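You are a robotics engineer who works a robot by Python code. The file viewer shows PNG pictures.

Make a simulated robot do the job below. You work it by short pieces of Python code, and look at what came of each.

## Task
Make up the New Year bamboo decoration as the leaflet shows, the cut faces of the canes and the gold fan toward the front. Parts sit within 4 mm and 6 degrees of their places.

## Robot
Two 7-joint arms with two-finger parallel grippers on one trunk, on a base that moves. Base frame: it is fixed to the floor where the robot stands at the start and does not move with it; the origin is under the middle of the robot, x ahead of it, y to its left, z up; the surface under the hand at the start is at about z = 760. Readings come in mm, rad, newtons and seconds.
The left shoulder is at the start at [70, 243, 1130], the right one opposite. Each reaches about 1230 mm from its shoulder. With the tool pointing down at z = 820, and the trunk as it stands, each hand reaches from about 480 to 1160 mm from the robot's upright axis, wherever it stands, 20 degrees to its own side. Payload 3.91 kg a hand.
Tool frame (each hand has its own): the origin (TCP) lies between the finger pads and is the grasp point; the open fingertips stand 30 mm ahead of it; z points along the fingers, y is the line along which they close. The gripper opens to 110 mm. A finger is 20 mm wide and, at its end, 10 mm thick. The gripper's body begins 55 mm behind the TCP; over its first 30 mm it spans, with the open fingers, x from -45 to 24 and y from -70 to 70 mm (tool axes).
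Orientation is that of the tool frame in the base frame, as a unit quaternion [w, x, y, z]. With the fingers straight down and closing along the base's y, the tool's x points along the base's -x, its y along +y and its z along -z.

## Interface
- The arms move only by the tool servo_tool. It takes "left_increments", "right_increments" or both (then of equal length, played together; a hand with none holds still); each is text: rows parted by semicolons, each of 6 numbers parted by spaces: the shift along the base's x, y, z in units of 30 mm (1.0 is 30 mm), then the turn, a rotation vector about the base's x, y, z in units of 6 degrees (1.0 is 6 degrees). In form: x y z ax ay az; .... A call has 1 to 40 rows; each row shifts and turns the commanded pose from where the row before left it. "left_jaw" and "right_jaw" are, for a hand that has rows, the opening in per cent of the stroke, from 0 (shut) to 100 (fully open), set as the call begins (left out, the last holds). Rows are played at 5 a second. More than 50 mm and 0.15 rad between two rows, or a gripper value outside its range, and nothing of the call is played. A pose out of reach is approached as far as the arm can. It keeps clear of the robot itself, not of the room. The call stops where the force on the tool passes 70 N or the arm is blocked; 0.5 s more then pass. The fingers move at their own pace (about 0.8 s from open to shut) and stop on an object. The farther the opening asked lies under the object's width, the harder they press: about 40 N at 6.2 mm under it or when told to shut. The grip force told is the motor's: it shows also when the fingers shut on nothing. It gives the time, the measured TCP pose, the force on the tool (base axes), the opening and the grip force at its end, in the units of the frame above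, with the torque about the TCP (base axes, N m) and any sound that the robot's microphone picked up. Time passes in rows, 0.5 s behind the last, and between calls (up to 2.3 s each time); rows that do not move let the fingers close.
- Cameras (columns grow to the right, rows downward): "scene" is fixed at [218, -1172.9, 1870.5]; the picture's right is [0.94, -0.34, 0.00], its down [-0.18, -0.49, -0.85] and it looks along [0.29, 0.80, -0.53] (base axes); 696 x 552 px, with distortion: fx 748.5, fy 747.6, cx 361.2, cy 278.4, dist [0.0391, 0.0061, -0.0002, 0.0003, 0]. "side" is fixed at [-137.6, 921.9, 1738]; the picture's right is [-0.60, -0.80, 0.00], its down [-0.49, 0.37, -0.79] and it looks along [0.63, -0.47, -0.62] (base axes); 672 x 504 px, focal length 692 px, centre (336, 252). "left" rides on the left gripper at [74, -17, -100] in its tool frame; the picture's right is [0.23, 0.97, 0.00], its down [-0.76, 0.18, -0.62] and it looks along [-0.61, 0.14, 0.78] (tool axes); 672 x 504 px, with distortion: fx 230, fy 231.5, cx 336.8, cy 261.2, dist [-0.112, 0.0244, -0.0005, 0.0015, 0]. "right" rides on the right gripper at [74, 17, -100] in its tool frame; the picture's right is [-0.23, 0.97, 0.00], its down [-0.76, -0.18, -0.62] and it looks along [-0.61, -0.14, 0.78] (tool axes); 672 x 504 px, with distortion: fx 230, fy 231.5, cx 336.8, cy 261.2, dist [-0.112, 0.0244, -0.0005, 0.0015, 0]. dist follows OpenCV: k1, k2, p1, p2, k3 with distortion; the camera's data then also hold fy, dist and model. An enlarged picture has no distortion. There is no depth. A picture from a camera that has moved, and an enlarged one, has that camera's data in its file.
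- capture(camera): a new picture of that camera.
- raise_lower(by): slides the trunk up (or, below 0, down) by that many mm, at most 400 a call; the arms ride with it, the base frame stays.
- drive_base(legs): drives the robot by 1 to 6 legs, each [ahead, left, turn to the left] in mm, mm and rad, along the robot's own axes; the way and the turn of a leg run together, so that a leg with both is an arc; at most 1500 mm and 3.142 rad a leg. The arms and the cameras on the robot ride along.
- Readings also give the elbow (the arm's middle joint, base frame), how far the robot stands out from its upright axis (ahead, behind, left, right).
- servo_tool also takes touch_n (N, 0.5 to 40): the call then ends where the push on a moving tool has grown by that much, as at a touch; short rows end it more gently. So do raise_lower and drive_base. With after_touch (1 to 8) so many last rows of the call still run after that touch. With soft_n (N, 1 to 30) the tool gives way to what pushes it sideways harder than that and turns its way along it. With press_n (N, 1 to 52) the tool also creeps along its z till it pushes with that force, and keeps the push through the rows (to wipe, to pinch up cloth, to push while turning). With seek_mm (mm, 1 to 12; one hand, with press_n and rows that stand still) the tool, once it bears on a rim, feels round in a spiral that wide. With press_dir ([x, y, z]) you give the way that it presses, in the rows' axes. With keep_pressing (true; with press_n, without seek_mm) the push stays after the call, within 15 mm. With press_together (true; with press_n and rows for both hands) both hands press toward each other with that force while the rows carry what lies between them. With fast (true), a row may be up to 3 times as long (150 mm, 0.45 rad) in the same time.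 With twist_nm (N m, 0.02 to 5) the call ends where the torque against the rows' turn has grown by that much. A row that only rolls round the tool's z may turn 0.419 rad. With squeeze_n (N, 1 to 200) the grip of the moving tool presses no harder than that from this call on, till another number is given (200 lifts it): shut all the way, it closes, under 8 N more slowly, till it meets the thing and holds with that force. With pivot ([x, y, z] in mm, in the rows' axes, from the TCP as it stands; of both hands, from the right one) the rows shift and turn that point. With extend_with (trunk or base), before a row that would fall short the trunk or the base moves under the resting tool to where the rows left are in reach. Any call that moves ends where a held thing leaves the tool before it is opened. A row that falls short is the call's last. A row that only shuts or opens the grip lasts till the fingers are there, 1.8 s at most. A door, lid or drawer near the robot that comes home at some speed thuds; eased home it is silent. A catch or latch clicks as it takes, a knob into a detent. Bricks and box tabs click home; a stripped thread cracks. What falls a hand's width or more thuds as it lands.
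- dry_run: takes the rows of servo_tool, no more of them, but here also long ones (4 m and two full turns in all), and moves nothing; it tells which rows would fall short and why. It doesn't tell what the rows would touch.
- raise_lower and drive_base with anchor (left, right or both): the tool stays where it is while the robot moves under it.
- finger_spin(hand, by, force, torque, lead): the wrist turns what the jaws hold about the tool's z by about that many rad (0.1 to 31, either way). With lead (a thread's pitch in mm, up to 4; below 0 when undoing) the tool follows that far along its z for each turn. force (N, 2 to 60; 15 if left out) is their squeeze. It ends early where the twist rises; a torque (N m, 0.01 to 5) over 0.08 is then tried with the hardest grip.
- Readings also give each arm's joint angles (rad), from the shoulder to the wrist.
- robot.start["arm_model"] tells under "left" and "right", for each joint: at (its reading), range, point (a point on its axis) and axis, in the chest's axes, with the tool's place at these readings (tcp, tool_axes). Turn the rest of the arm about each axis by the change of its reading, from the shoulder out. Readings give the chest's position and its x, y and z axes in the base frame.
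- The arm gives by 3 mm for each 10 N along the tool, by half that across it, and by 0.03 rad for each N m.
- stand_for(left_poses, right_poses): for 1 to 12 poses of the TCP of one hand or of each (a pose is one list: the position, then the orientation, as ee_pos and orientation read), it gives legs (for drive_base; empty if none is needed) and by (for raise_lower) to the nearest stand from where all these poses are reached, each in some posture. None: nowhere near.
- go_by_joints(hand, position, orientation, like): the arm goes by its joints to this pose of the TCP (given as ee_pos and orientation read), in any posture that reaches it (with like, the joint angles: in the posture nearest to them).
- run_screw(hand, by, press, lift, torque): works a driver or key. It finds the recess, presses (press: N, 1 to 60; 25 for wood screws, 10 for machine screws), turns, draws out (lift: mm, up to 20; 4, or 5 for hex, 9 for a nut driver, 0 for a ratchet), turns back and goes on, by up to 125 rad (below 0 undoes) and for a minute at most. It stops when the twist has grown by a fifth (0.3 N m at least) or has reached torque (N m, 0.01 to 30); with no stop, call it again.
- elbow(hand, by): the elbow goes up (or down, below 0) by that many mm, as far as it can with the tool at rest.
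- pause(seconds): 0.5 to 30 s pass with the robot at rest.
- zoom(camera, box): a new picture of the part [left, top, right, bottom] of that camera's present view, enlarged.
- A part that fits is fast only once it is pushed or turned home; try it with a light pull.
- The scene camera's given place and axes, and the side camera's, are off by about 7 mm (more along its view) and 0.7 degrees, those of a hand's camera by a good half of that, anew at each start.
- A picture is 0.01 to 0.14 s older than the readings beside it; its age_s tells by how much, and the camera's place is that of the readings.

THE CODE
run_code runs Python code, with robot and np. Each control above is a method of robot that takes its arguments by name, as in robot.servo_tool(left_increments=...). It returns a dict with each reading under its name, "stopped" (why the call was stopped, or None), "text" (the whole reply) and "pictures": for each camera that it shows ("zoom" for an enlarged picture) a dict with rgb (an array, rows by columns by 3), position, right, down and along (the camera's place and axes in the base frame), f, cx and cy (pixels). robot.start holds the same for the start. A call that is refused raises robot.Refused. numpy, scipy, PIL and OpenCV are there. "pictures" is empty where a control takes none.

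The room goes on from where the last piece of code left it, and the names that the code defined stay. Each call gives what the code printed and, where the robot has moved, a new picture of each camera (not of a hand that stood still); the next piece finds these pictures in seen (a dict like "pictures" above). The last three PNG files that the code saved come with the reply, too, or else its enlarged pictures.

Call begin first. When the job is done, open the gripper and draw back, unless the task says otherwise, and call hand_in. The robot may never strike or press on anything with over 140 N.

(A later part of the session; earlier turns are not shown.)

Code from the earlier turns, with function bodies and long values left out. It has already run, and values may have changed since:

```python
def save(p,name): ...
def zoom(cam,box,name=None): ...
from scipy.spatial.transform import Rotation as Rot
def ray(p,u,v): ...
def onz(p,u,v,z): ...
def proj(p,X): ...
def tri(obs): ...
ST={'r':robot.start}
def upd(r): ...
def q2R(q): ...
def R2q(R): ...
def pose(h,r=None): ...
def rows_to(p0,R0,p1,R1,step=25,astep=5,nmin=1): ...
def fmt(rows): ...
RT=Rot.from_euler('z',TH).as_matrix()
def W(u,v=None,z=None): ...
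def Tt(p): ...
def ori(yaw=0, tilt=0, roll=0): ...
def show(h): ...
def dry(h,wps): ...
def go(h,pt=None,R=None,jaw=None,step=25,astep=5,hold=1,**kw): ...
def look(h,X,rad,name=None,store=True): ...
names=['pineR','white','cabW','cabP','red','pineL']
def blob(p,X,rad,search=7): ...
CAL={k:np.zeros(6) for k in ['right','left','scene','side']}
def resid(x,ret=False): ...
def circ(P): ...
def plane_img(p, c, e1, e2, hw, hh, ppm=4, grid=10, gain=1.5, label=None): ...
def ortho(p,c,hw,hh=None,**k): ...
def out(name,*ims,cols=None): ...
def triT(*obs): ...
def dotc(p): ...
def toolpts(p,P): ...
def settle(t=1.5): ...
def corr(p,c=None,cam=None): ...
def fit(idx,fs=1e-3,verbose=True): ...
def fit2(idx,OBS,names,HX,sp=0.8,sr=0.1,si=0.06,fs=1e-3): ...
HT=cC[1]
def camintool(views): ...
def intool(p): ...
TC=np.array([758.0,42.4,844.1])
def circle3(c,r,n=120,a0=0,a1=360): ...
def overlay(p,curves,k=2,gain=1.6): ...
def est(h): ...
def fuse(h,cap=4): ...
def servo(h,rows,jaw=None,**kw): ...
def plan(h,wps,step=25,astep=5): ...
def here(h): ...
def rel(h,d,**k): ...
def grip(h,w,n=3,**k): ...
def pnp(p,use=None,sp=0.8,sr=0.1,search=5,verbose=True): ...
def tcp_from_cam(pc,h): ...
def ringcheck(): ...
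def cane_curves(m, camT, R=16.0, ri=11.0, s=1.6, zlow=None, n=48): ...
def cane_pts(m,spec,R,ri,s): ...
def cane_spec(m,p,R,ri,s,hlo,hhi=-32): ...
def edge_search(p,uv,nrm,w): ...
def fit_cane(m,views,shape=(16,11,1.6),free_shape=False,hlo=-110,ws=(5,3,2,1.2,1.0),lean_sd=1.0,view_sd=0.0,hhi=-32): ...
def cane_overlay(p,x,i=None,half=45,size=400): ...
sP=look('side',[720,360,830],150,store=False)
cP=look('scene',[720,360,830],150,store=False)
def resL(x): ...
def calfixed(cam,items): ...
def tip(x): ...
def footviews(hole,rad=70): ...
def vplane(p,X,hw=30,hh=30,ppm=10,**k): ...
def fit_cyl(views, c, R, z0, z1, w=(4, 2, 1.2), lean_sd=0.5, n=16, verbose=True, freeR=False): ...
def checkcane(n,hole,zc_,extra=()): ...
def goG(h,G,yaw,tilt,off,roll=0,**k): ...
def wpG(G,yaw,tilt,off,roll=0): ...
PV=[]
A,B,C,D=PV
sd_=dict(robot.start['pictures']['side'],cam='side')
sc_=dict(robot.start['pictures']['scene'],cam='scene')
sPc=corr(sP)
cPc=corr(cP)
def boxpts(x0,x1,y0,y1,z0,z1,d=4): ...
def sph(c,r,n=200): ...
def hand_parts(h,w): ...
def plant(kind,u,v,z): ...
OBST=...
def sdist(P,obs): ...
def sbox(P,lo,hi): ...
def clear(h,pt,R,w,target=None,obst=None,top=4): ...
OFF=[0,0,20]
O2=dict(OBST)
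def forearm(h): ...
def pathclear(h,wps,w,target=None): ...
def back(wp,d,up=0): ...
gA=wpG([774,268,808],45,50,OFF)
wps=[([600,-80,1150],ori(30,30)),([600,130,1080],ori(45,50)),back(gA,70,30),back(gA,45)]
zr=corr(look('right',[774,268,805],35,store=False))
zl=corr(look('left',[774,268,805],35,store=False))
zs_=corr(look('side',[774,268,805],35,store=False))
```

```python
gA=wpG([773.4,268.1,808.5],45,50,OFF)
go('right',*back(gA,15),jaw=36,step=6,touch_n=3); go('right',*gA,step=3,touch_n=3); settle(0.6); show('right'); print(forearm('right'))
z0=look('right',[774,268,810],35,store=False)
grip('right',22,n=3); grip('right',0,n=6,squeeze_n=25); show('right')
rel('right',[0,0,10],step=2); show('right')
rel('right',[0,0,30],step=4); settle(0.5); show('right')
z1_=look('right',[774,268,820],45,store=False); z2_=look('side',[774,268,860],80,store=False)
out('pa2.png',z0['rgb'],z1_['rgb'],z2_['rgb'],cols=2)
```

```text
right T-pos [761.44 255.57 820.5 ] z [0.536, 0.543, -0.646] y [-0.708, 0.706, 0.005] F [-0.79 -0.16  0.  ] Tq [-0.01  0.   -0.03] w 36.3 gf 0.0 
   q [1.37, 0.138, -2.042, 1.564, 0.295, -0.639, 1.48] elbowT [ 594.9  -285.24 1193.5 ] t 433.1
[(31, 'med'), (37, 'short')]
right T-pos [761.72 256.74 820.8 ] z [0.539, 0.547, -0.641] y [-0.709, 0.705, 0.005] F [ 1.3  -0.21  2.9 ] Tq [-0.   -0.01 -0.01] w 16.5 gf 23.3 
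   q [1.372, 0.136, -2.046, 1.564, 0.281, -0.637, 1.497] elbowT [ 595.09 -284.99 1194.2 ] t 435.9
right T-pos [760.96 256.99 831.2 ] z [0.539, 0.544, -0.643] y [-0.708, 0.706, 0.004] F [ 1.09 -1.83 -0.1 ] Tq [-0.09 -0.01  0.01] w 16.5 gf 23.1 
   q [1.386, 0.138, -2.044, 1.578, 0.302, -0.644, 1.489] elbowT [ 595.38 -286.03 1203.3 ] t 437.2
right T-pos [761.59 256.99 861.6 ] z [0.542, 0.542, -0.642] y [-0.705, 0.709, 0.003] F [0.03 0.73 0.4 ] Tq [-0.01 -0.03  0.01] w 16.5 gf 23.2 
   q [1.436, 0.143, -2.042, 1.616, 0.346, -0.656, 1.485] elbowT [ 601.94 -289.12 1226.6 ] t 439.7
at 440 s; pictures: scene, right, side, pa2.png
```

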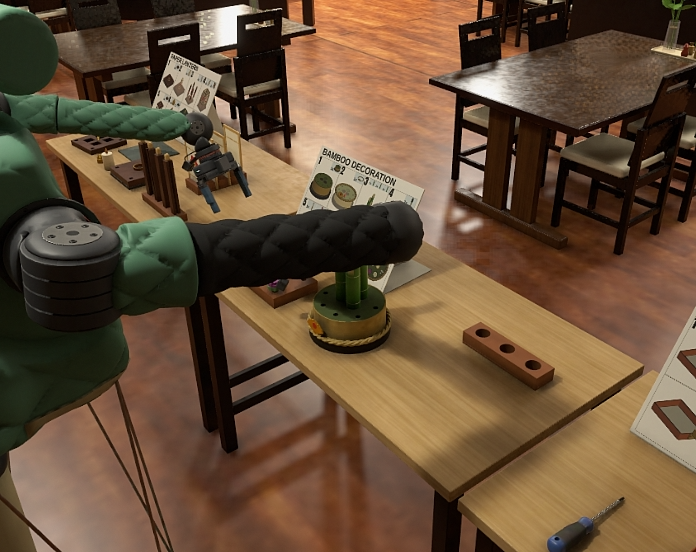

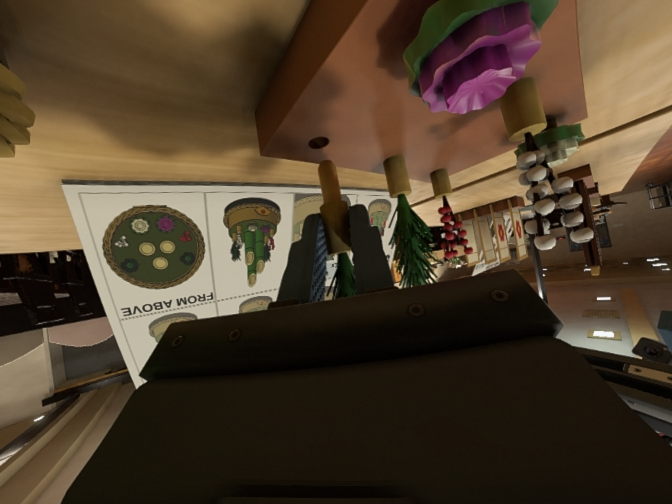

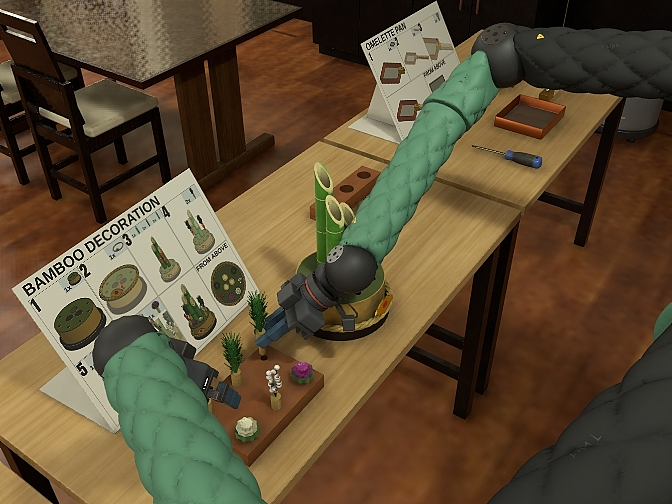

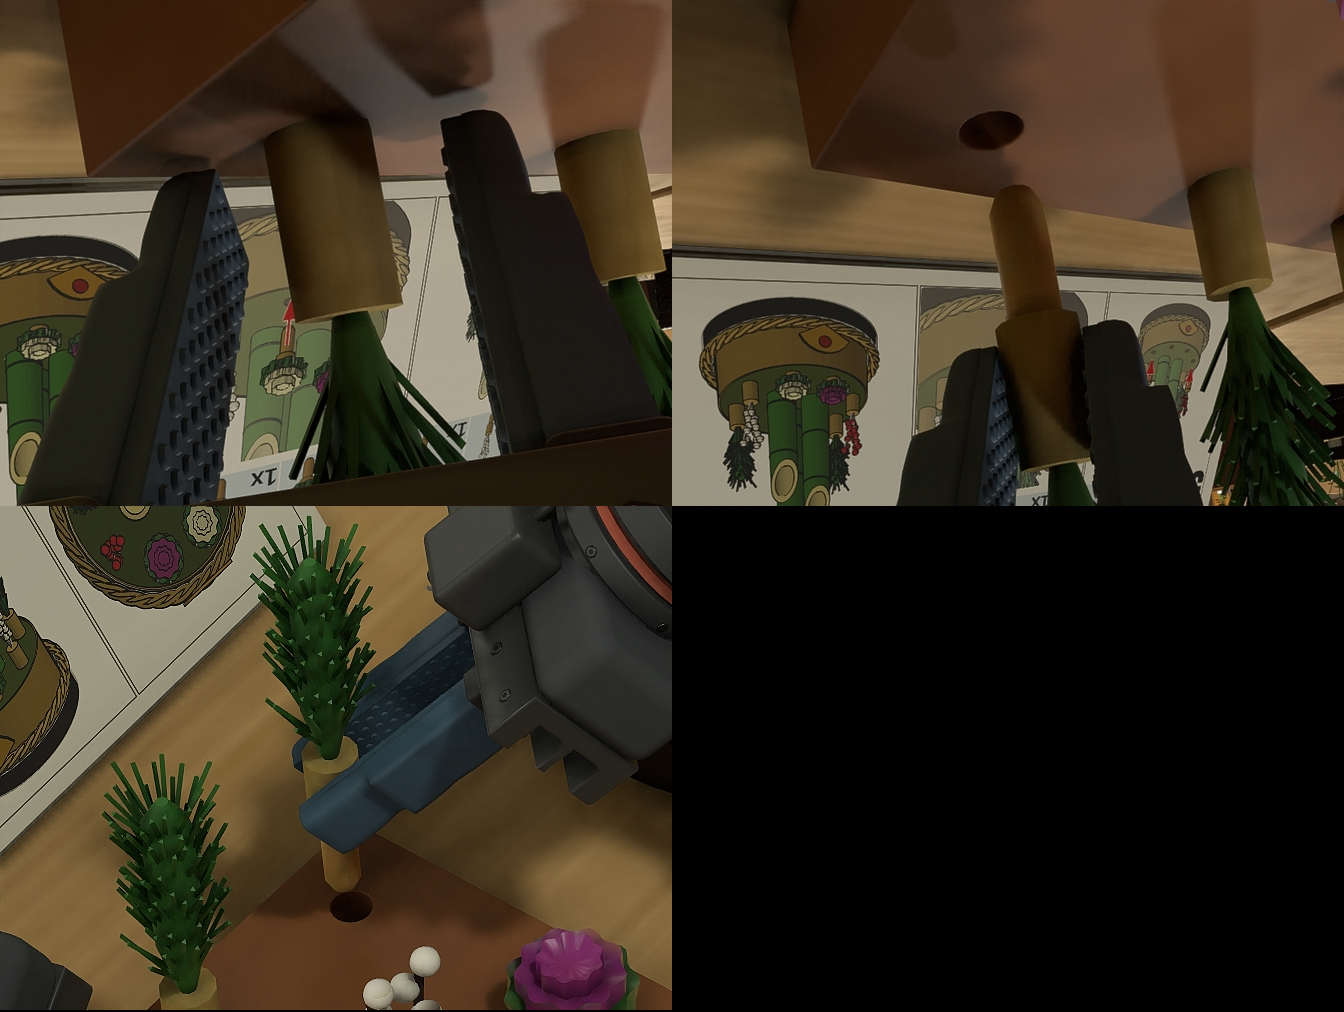

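```python
X=np.array([773.4,268.1,822.])
zr=corr(look('right',X,35,store=False)); zl=corr(look('left',X,35,store=False)); zs_=corr(look('side',X,35,store=False))
out('pa3.png',*[vplane(p,X,20,35,ppm=8,grid=5) for p in (zr,zl,zs_)])
x=fit_cyl([zr,zs_],X[:2],5.9,812,826,freeR=True,lean_sd=3)
wps=[wpG([760,250,930],45,50,OFF),wpG([660,150,935],45,50,OFF),wpG([650,-20,935],45,50,OFF),wpG([740,-60,930],45,50,OFF),wpG([790,-22,900],45,50,OFF)]
del OBST['pineA']
print(dry('right',wps)); print(pathclear('right',wps,18))
```

```text
right axis [ 0.62 -0.79  0.  ]
right axis [-0.94 -0.34  0.  ]
right axis [-0.72 -0.69  0.  ]
  cyl [773.72 270.18   0.25   0.42   5.84] n [32, 27] med 0.05
every row is in reach
['fing-pineB:36', 'body-med:40', 'body-med:49', 'fing-short:43', 'body-short:16']
at 440 s; pictures: scene, side, pa3.png
```

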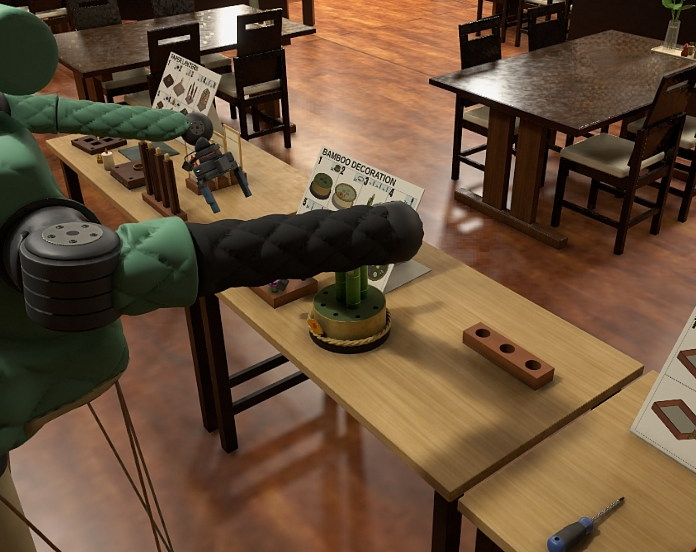

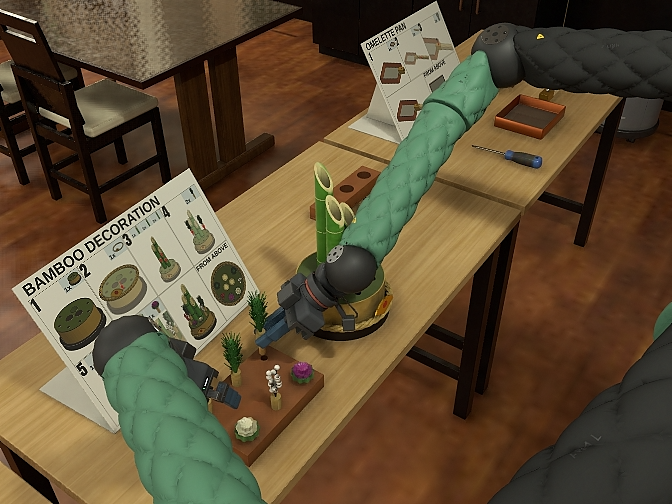

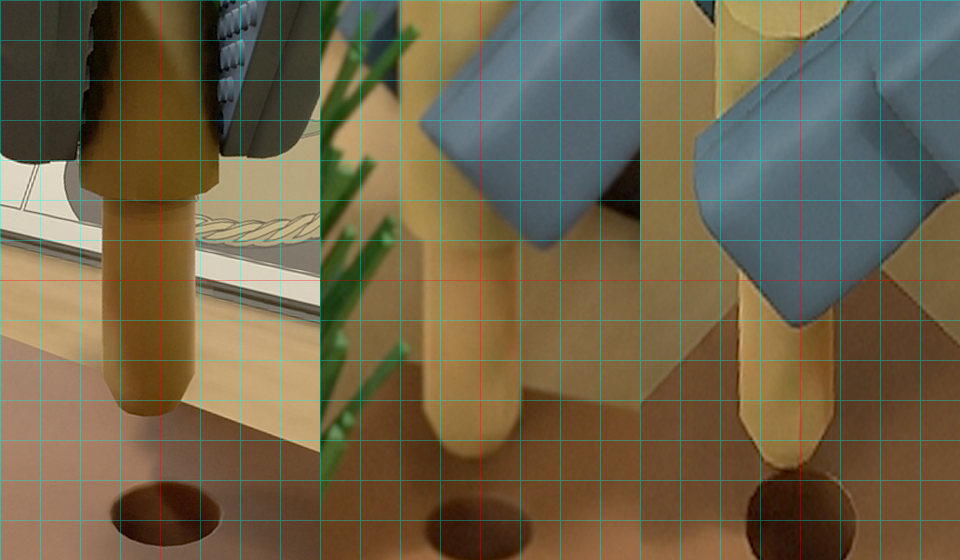

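```python
for wp in wps:
    r=go('right',*wp,step=14,hold=0)
    if r['stopped']: break
print(forearm('right'))
lw=[([620,400,1050],ori(-45,30)),([580,150,1020],ori(-25,30)),([585,50,965],ori(-15,32))]
print(dry('left',lw),pathclear('left',lw,110))
for wp in lw: go('left',*wp,hold=0)
goG('right',[789,-22,893],45,50,OFF,step=3,touch_n=3); settle(1); show('right'); show('left')
def holecenter(p,n):
    b_=blob(p,W(HT[n]),6.3,search=4)
    return None if not b_ else Tt(onz(p,*b_[0],844.1))
def pegviews(n,cams=('right','left'),name='peg.png'):
    P=[]
    for h in cams:
        if h in('left','right'):
            zz=look(h,TC,100,store=False); _,e=pnp(zz,use=[k for k in FREE]); P.append(corr(look(h,HT[n]+[0,0,12],24,store=False),CAL[h]+e))
        else: P.append(corr(look(h,HT[n]+[0,0,12],24,store=False)))
    out(name,*[vplane(p,HT[n]+[0,0,12],20,28,ppm=9,grid=5) for p in P])
    print('hole seen at',[None if holecenter(p,n) is None else (holecenter(p,n)-HT[n])[:2].round(2).tolist() for p in P])
    return P
FREE=list(names)
P=pegviews('pineR'); x=fit_cyl(P,HT['pineR'],5.85,856,868,w=(3,1.5,1),lean_sd=1); print(HT['pineR'][:2]-x[:2])
```

```text
[(103, 'short'), (138, 'tall')]
every row is in reach ['fing-red:99', 'fing-white:123', 'fing-fan:111']
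right T-pos [777.57 -34.5  905.2 ] z [0.544, 0.542, -0.64] y [-0.707, 0.707, -0.002] F [-0.32 -0.    0.  ] Tq [-0.01  0.06  0.  ] w 16.5 gf 23.1 
   q [1.574, 0.623, -2.154, 1.89, 0.258, -0.459, 1.417] elbowT [ 525.26 -537.69 1300.7 ] t 459.4
left T-pos [582.83  50.52 961.4 ] z [0.514, -0.133, -0.848] y [0.26, 0.966, 0.006] F [ 0.45 -0.57  0.4 ] Tq [ 0.01 -0.    0.03] w 109.9 gf 0.0 
   q [0.967, 0.728, -1.396, 2.337, 0.541, -1.532, 1.251] elbowT [ 431.68  573.05 1083.4 ] t 459.4
pnp 4 e [-1.25 -0.73 -0.54 -0.02 -0.04  0.  ] rms 0.015
pnp 5 e [-0.52 -0.58  0.1  -0.01 -0.05 -0.05] rms 0.024
right axis [ 0.63 -0.78  0.  ]
right axis [-0.26 -0.97  0.  ]
hole seen at [None, None]
  cyl [790.44 -21.31  -0.27   0.07   5.85] n [32, 31] med 0.14
[-0.56  0.52]
at 459 s; pictures: scene, right, left, side, peg.png
```

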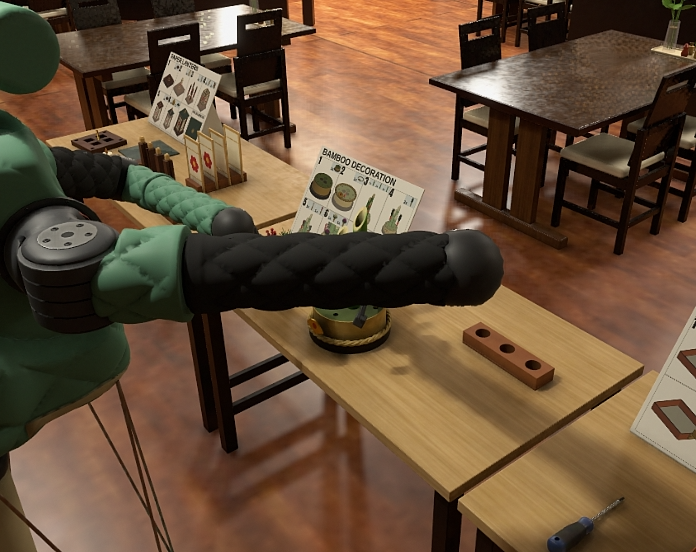

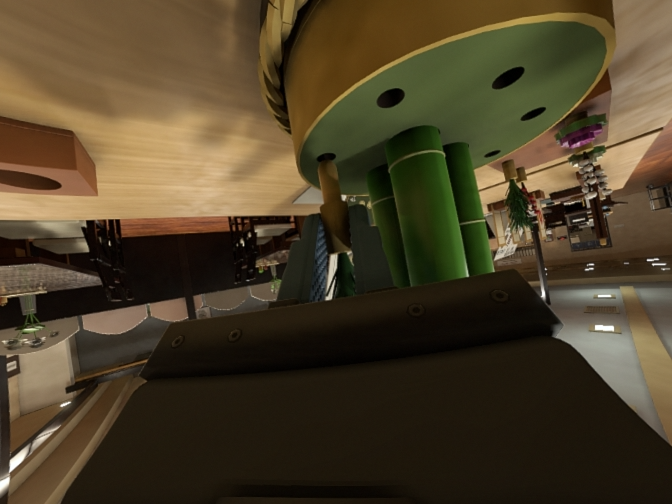

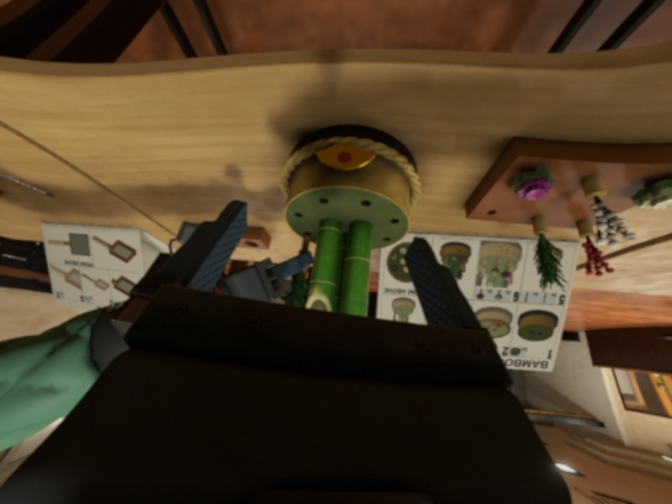

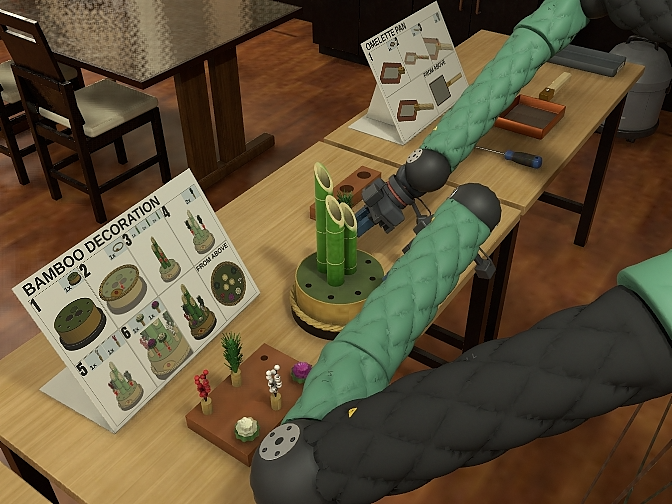

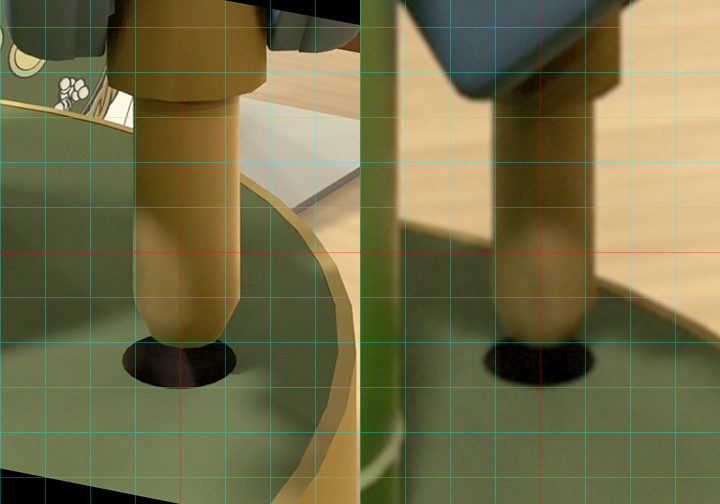

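```python
rel('right',[-0.6,0.55,-2],step=2)
r=rel('right',[0,0,-36],step=1.2,touch_n=5); settle(0.6); show('right')
a_=look('right',HT['pineR']+[0,0,12],24,store=False); b_=look('left',HT['pineR']+[0,0,12],24,store=False)
out('seat.png',a_['rgb'],b_['rgb'])
```

```text
STOPPED: stopped in row 28 (right hand): the force on the tool changed by as much as was asked; the commanded pose now lies on the row's line, as far along as the tool got
right T-pos [777.53 -32.7  874.3 ] z [0.545, 0.541, -0.641] y [-0.707, 0.708, -0.003] F [2.21 0.33 0.  ] Tq [-0.01 -0.06  0.01] w 16.5 gf 23.5 
   q [1.503, 0.625, -2.122, 1.857, 0.216, -0.457, 1.408] elbowT [ 523.8  -536.69 1267.4 ] t 466.8
at 467 s; pictures: scene, right, side, seat.png
```

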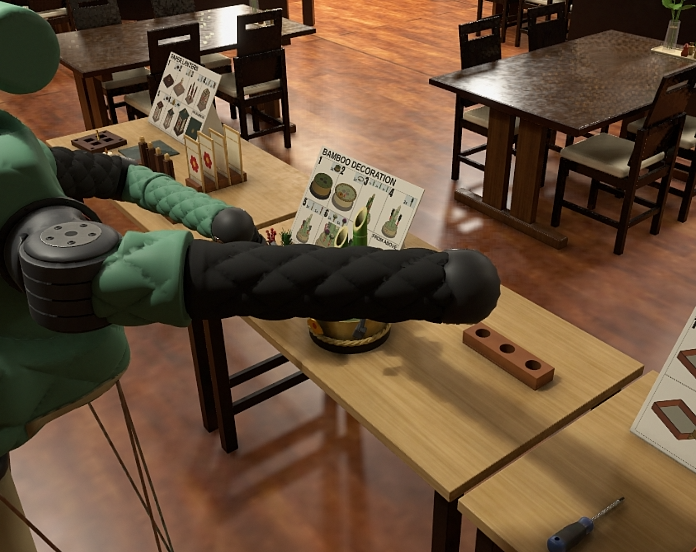

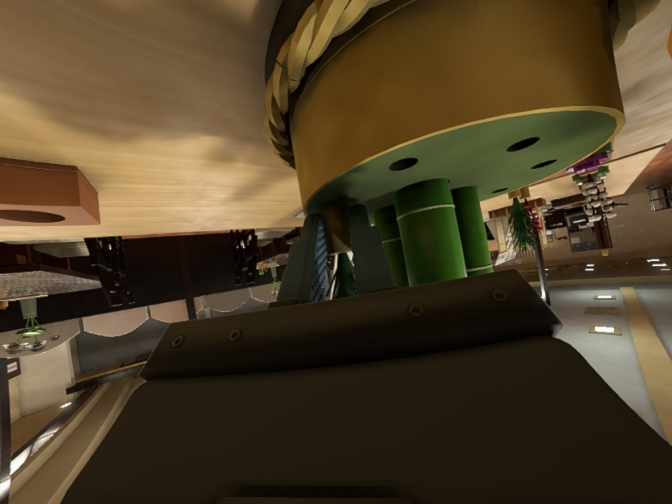

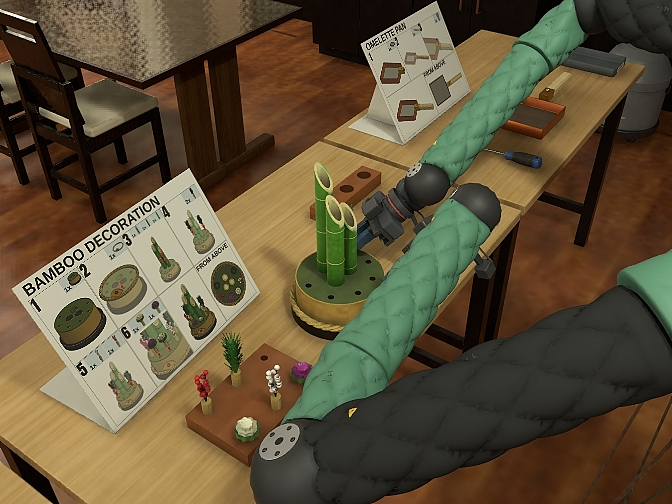

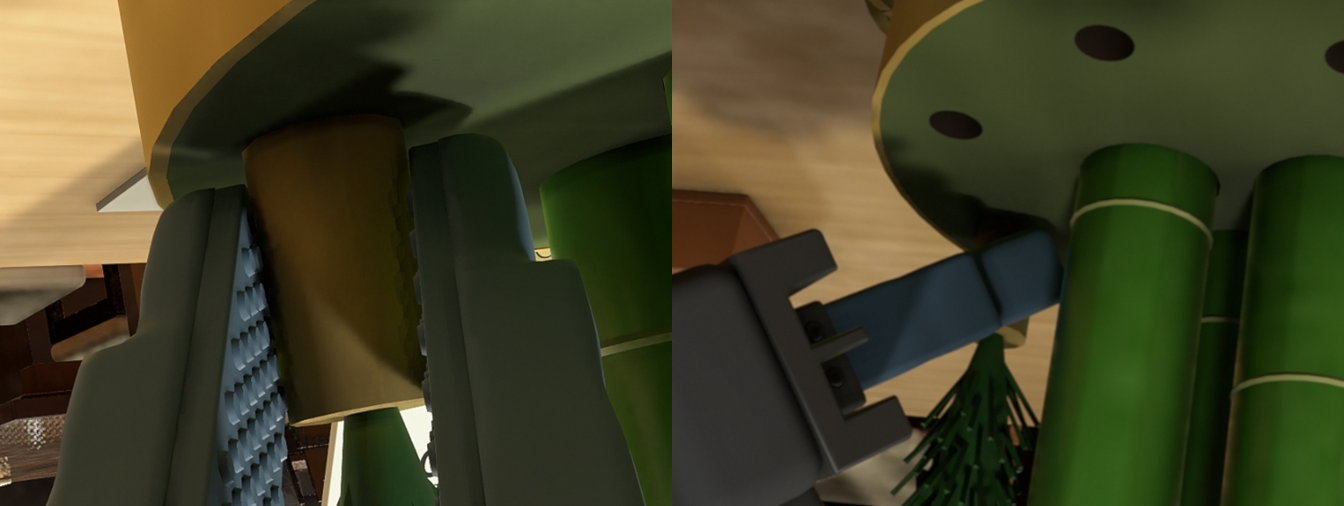

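```python
def retreat(h,w=30,d1=25,d2=60):
    grip(h,w,n=3); z=Tt(est(h)[1][:,2]); hz=np.array([z[0],z[1],0]); hz/=np.linalg.norm(hz)
    rel(h,-d1*hz+[0,0,4],step=5,hold=0); rel(h,-d2*z,step=12)
retreat('right')
OBST['pineA']=plant('pine',789.9,-20.8,844); FREE.remove('pineR')
go('right',[680,-170,1000],ori(40,35),jaw=110); show('right')
gB=wpG([773.6,343,808.5],88,50,OFF)
lw=[([600,220,1060],ori(10,30)),([680,300,1050],ori(60,40)),back(gB,50,110),back(gB,45)]
print(dry('left',lw+[gB])); print(pathclear('left',lw+[gB],50,'pineB'))
```

```text
right T-pos [ 680.38 -172.69  998.6 ] z [0.439, 0.366, -0.821] y [-0.641, 0.768, 0.0] F [0.25 0.44 0.4 ] Tq [-0.05 -0.03 -0.01] w 109.9 gf 0.0 
   q [1.834, 0.904, -2.248, 2.192, 0.871, -0.641, 0.939] elbowT [ 418.79 -651.4  1390.2 ] t 472.6
every row is in reach
['fing-med:124', 'cam-med:129', 'wrist-med:29', 'cam-tub:3', 'fing-tray:4']
at 473 s; pictures: scene, right, side
```

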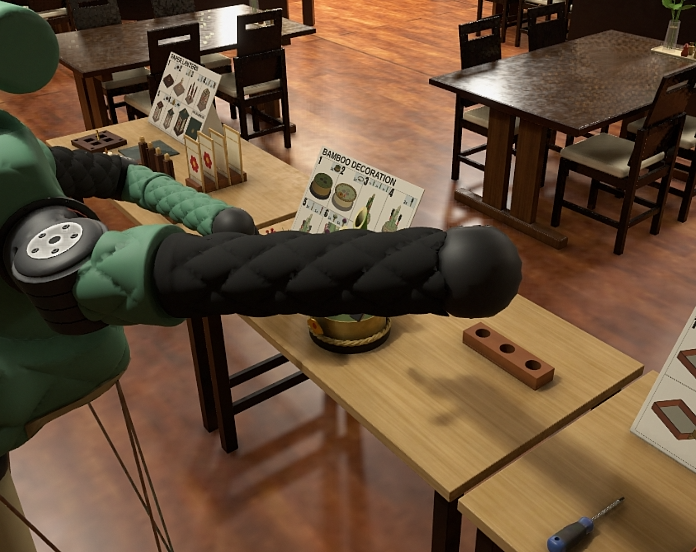

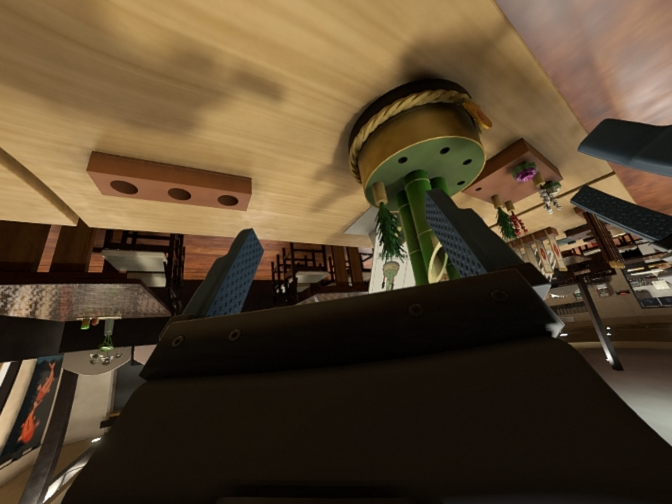

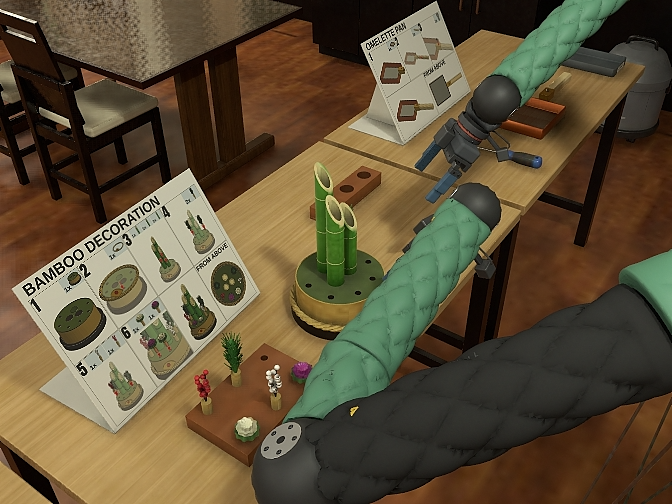

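```python
gB=wpG([773.6,343,808.5],86,50,OFF)
lw=[([600,220,1060],ori(10,30)),([690,310,1050],ori(65,45)),back(gB,15,150),back(gB,18,20)]
print(dry('left',lw+[gB])); print(pathclear('left',lw+[gB],54,'pineB'))
for wp in lw[:3]:
    go('left',*wp,jaw=54,step=18,hold=0); print(forearm('left'))
go('left',*lw[3],step=8,touch_n=3); settle(1); show('left'); print(forearm('left'))
X=np.array([773.6,343,810.])
zl=corr(look('left',X,35,store=False)); zs_=corr(look('side',X,35,store=False)); zc=corr(look('scene',X,35,store=False))
x=fit_cyl([zl],X[:2],8.8,796,814)
out('pb.png',*[vplane(p,X,25,35,ppm=8,grid=5) for p in (zl,zs_,zc)])
```

```text
every row is in reach
['fing-med:124', 'cam-med:115', 'wrist-med:60', 'cam-tub:21', 'fing-tray:4']
[(268, 'med'), (286, 'tall')]
[(157, 'med'), (167, 'tall')]
[(50, 'med'), (58, 'tall')]
left T-pos [772.48 312.34 851.3 ] z [0.054, 0.764, -0.643] y [-0.997, 0.071, 0.0] F [ 0.1  -0.35  0.6 ] Tq [ 0.01  0.03 -0.03] w 54.3 gf 0.1 
   q [1.398, 0.641, -1.983, 1.641, 0.937, -1.838, 2.644] elbowT [ 518.52  535.82 1225.2 ] t 486.4
[(28, 'med'), (53, 'tall')]
  cyl [772.64 340.91  -0.02  -0.01   8.8 ] n [29] med 0.05
right axis [1.   0.02 0.  ]
right axis [-0.68 -0.74  0.  ]
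right axis [ 0.86 -0.52  0.  ]
at 486 s; pictures: scene, left, side, pb.png
```

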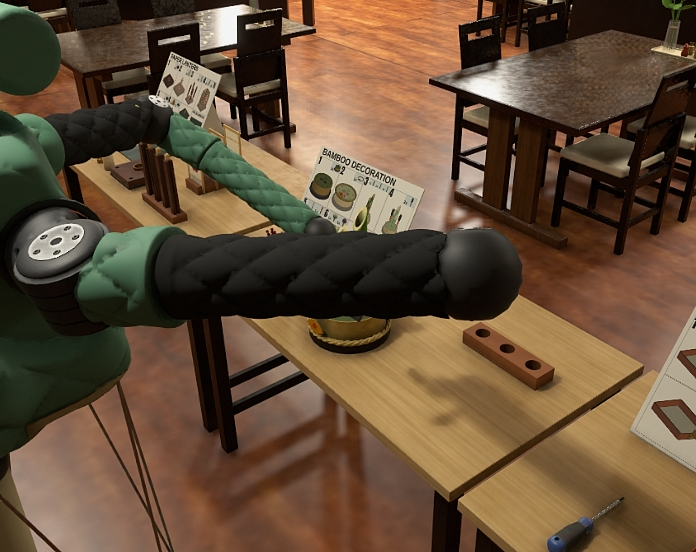

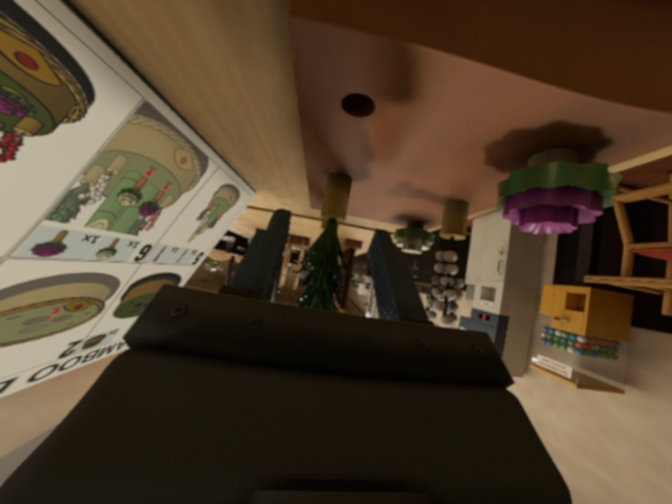

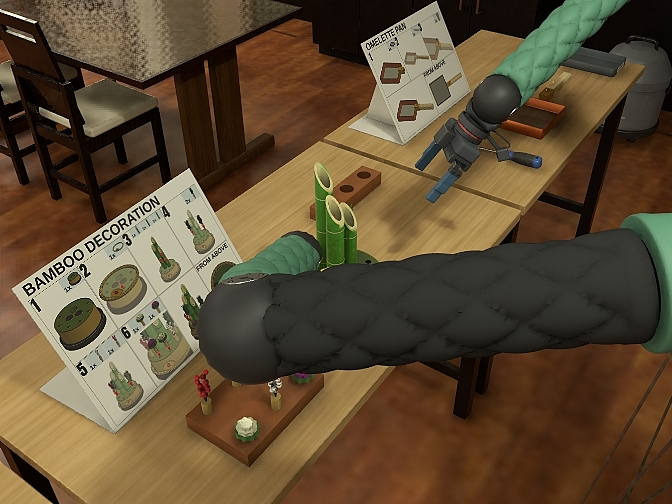

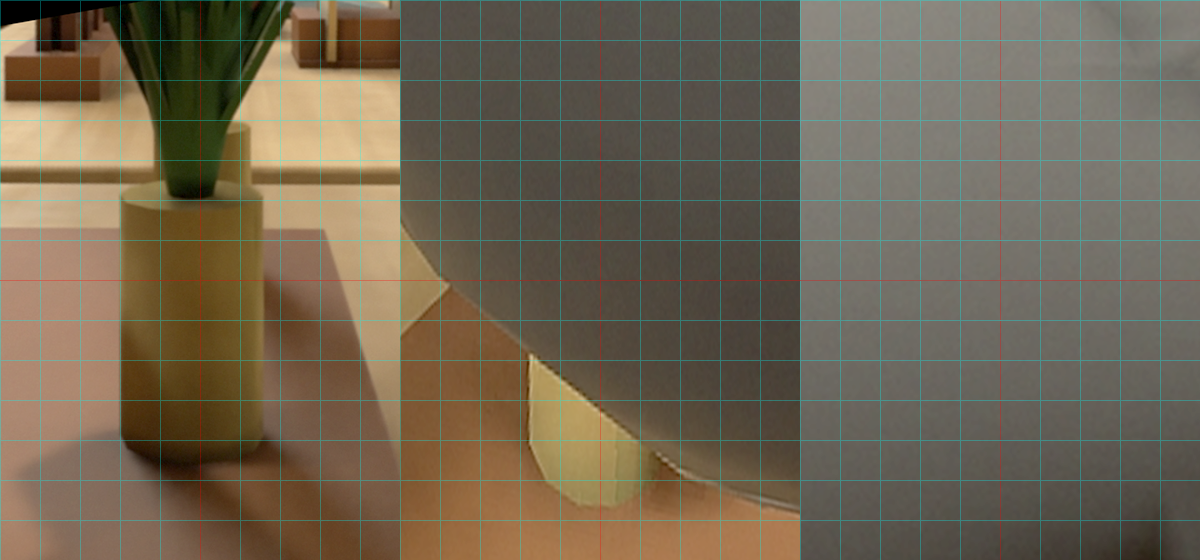

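```python
def pick(h,G,yaw,tilt,off=OFF,wpre=36,wmid=22,sq=25,lift=40):
    g=wpG(G,yaw,tilt,off)
    r=go(h,*back(g,10),jaw=wpre,step=5,touch_n=3)
    if r['stopped']: show(h); return False
    r=go(h,*g,step=3,touch_n=3); settle(0.6); show(h)
    if r['stopped']: return False
    z0=look(h,G,35,store=False)
    grip(h,wmid,n=3); grip(h,0,n=6,squeeze_n=sq); show(h)
    rel(h,[0,0,10],step=2,hold=0)
    rel(h,[0,0,lift-10],step=4); settle(0.5); show(h)
    z1_=look(h,np.array(G)+[0,0,15],45,store=False)
    out('pick.png',z0['rgb'],z1_['rgb']); return True
pick('left',[773.2,343,808.5],86,50)
```

```text
left T-pos [773.33 326.26 820.7 ] z [0.05, 0.764, -0.644] y [-0.998, 0.069, 0.004] F [-0.38  0.12  0.6 ] Tq [-0.03  0.02  0.  ] w 36.3 gf 0.2 
   q [1.361, 0.637, -1.993, 1.595, 0.909, -1.794, 2.639] elbowT [ 516.94  535.18 1212.4 ] t 489.9
left T-pos [773.13 327.59 821.9 ] z [0.054, 0.765, -0.642] y [-0.997, 0.072, 0.002] F [ 0.16 -0.16  1.7 ] Tq [-0.01  0.   -0.01] w 16.8 gf 23.5 
   q [1.361, 0.641, -1.993, 1.599, 0.908, -1.794, 2.639] elbowT [ 513.39  536.23 1212.  ] t 493.3
left T-pos [771.75 330.77 862.1 ] z [0.05, 0.764, -0.643] y [-0.998, 0.067, 0.002] F [-0.1   0.66  0.7 ] Tq [ 0.02 -0.03  0.  ] w 16.7 gf 23.3 
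   q [1.403, 0.67, -1.977, 1.655, 0.925, -1.834, 2.627] elbowT [ 507.69  546.81 1232.3 ] t 497.0
at 497 s; pictures: scene, left, side, pick.png
```

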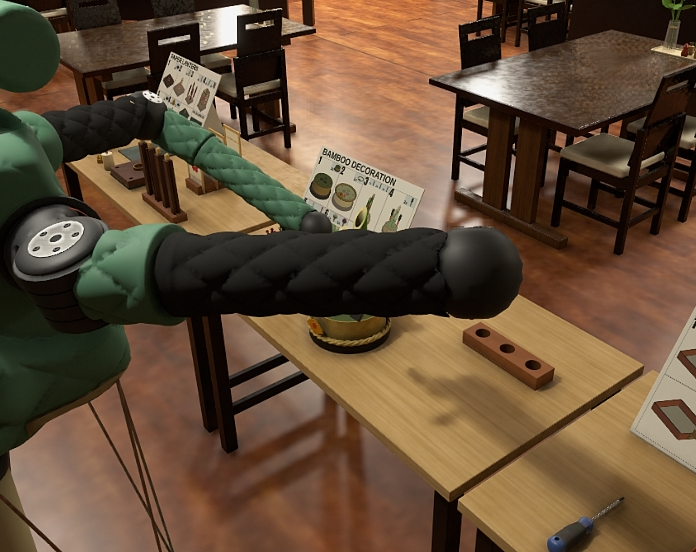

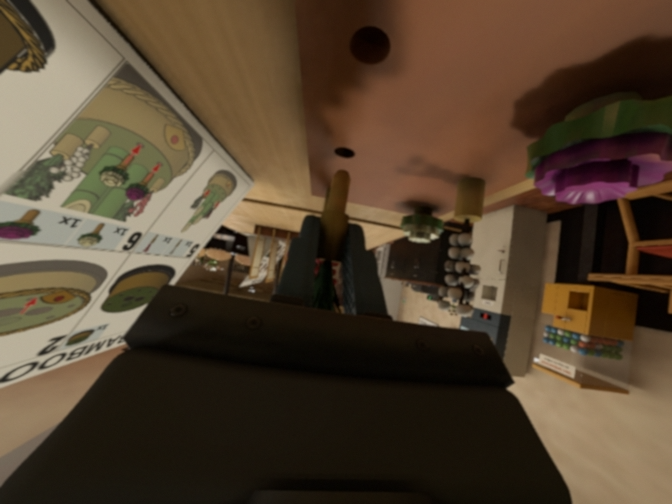

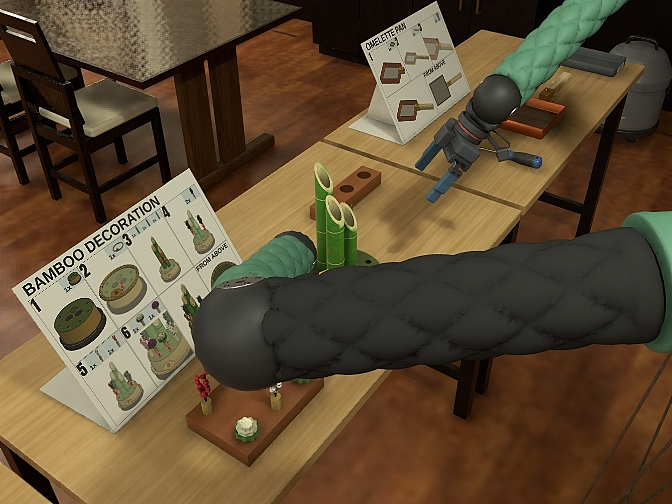

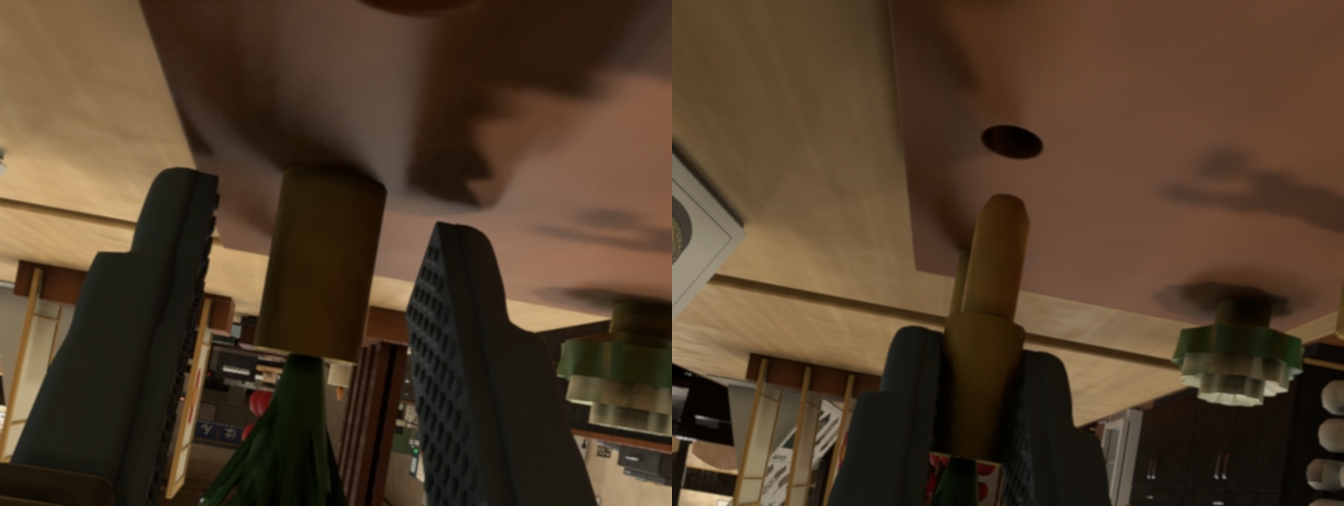

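```python
del OBST['pineB']
wps=[wpG([773,345,990],86,50,OFF),wpG([775,330,990],30,50,OFF),wpG([780,290,985],-20,50,OFF),wpG([785,230,970],-68,50,OFF),wpG([790,150,925],-68,50,OFF),wpG([790,108,902],-68,50,OFF)]
print(dry('left',wps)); print(pathclear('left',wps,18))
for wp in wps:
    r=go('left',*wp,step=14,astep=4,hold=0)
    if r['stopped']: break
print(forearm('left'))
rw=[([580,-80,1000],ori(20,32)),([590,45,960],ori(14,32))]
print(dry('right',rw),pathclear('right',rw,110))
for wp in rw: go('right',*wp,hold=0)
goG('left',[790.1,106,893],-68,50,OFF,step=3,touch_n=3); settle(1); show('left'); show('right')
P=pegviews('pineL'); x=fit_cyl(P,HT['pineL'],5.85,856,868,w=(3,1.5,1),lean_sd=1); print(HT['pineL'][:2]-x[:2])
```

```text
every row is in reach
['fing-red:44', 'cam-med:81', 'cam-white:103', 'cam-white:82', 'cam-white:52', 'fing-med:16']
[(113, 'white'), (119, 'med')]
every row is in reach ['fing-short:136', 'fing-fan:102']
left T-pos [781.18 119.56 906.3 ] z [0.283, -0.717, -0.637] y [0.929, 0.369, -0.002] F [ 0.22 -0.28  0.1 ] Tq [-0.02  0.01 -0.01] w 16.7 gf 23.1 
   q [1.716, 0.707, -2.354, 1.798, -0.028, 0.093, 1.466] elbowT [ 501.18  569.76 1355.6 ] t 521.4
right T-pos [590.65  44.81 958.9 ] z [0.516, 0.127, -0.847] y [-0.239, 0.971, 0.0] F [ 0.35 -0.22  0.3 ] Tq [-0.01  0.01  0.04] w 109.9 gf 0.1 
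   q [1.525, 0.445, -1.965, 2.231, 0.684, -1.333, 1.752] elbowT [ 570.13 -448.08 1284.3 ] t 521.4
pnp 4 e [ 0.1   0.06 -0.02  0.01 -0.01  0.07] rms 0.019
pnp 2 e [ 0.54  0.25  0.73 -0.02  0.04  0.01] rms 0.007
right axis [ 0.22 -0.97  0.  ]
right axis [-0.88 -0.48  0.  ]
hole seen at [None, None]
  cyl [786.98 105.69  -0.05  -0.77   5.85] n [32, 30] med 0.13
[ 3.24 -0.29]
at 521 s; pictures: scene, right, left, side, peg.png
```

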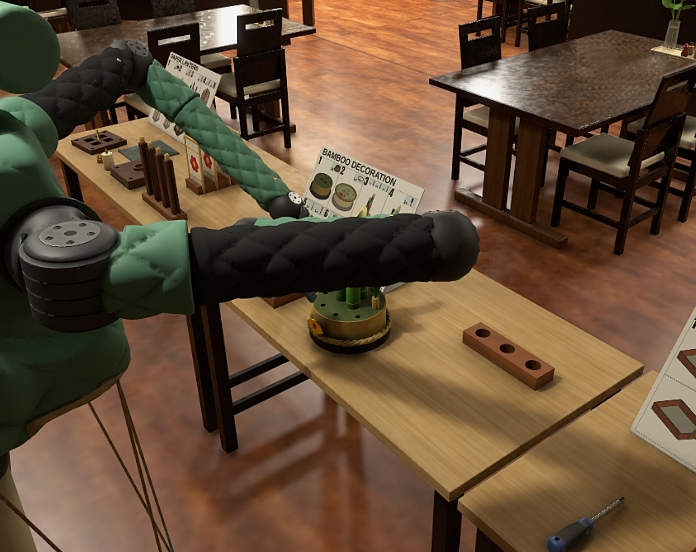

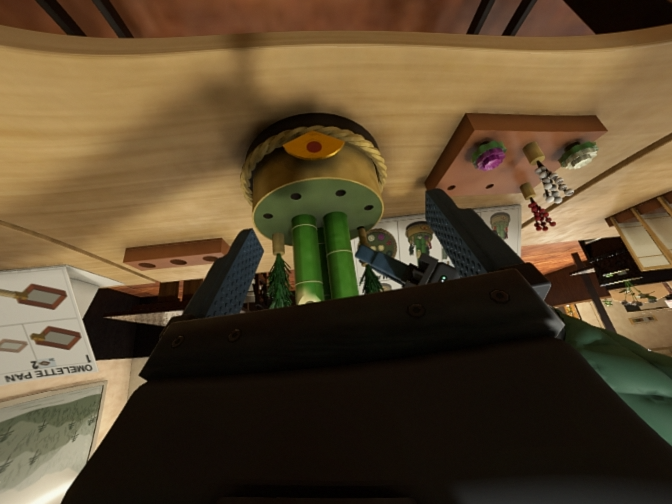

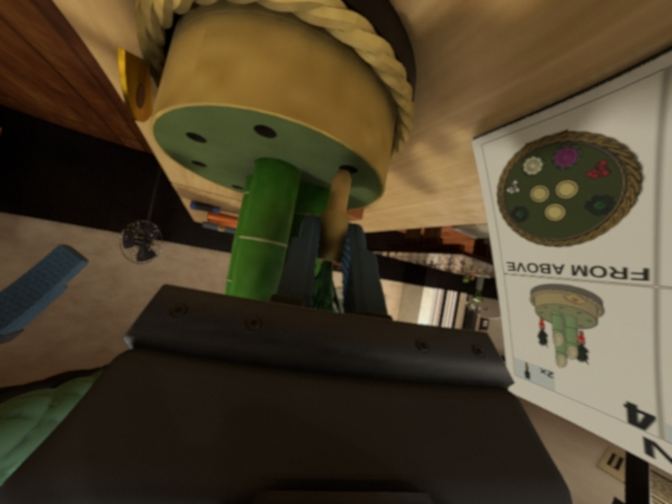

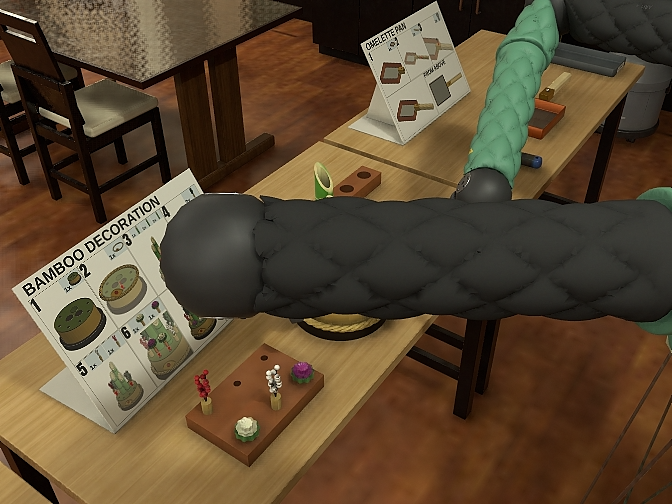

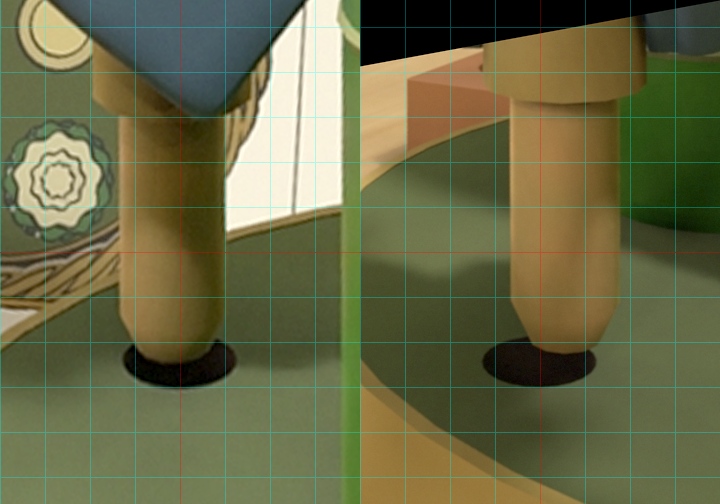

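```python
def align(h,n,cams=('right','left'),tol=0.7,z0=856,z1=867,it=3):
    for k in range(it):
        P=pegviews(n,cams); x=fit_cyl(P,HT[n],5.85,z0,z1,w=(3,1.5,1),lean_sd=1); d=HT[n][:2]-x[:2]; print('offset',d)
        if np.linalg.norm(d)<tol: return True
        if np.linalg.norm(d)>5: return False
        rel(h,[d[0],d[1],0],step=1.5); settle(0.6)
    return False
rel('left',[3.2,-0.3,0],step=1.5); settle(0.6)
ok=align('left','pineL'); print(ok)
if ok:
    r=rel('left',[0,0,-36],step=1.2,touch_n=5); settle(0.6); show('left')
    a_=look('right',HT['pineL']+[0,0,12],24,store=False); b_=look('left',HT['pineL']+[0,0,12],24,store=False)
    out('seat.png',a_['rgb'],b_['rgb'])
```

```text
pnp 4 e [ 0.14  0.06 -0.07  0.02 -0.01  0.07] rms 0.019
pnp 3 e [-0.02 -0.61 -0.13  0.02  0.26  0.06] rms 0.087
right axis [ 0.22 -0.97  0.  ]
right axis [-0.89 -0.47  0.  ]
hole seen at [None, None]
  cyl [791.55 105.45  -0.15  -1.57   5.85] n [32, 29] med 0.11
offset [-1.34 -0.05]
pnp 4 e [ 0.1   0.07  0.01  0.02 -0.01  0.07] rms 0.02
pnp 3 e [ 0.31  0.54 -0.47 -0.02  0.22  0.02] rms 0.089
right axis [ 0.22 -0.97  0.  ]
right axis [-0.88 -0.47  0.  ]
hole seen at [None, None]
  cyl [790.51 105.24   0.58  -0.94   5.85] n [32, 31] med 0.11
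offset [-0.29  0.17]
True
STOPPED: stopped in row 29 (left hand): the force on the tool changed by as much as was asked; the commanded pose now lies on the row's line, as far along as the tool got
left T-pos [785.3  118.32 874.3 ] z [0.286, -0.713, -0.64] y [0.928, 0.373, -0.001] F [-1.04 -0.29 -0.3 ] Tq [ 0.02  0.04 -0.02] w 16.7 gf 23.6 
   q [1.651, 0.7, -2.325, 1.758, -0.03, 0.087, 1.44] elbowT [ 506.05  569.22 1328.6 ] t 531.0
at 531 s; pictures: scene, left, side, peg.png, seat.png
```

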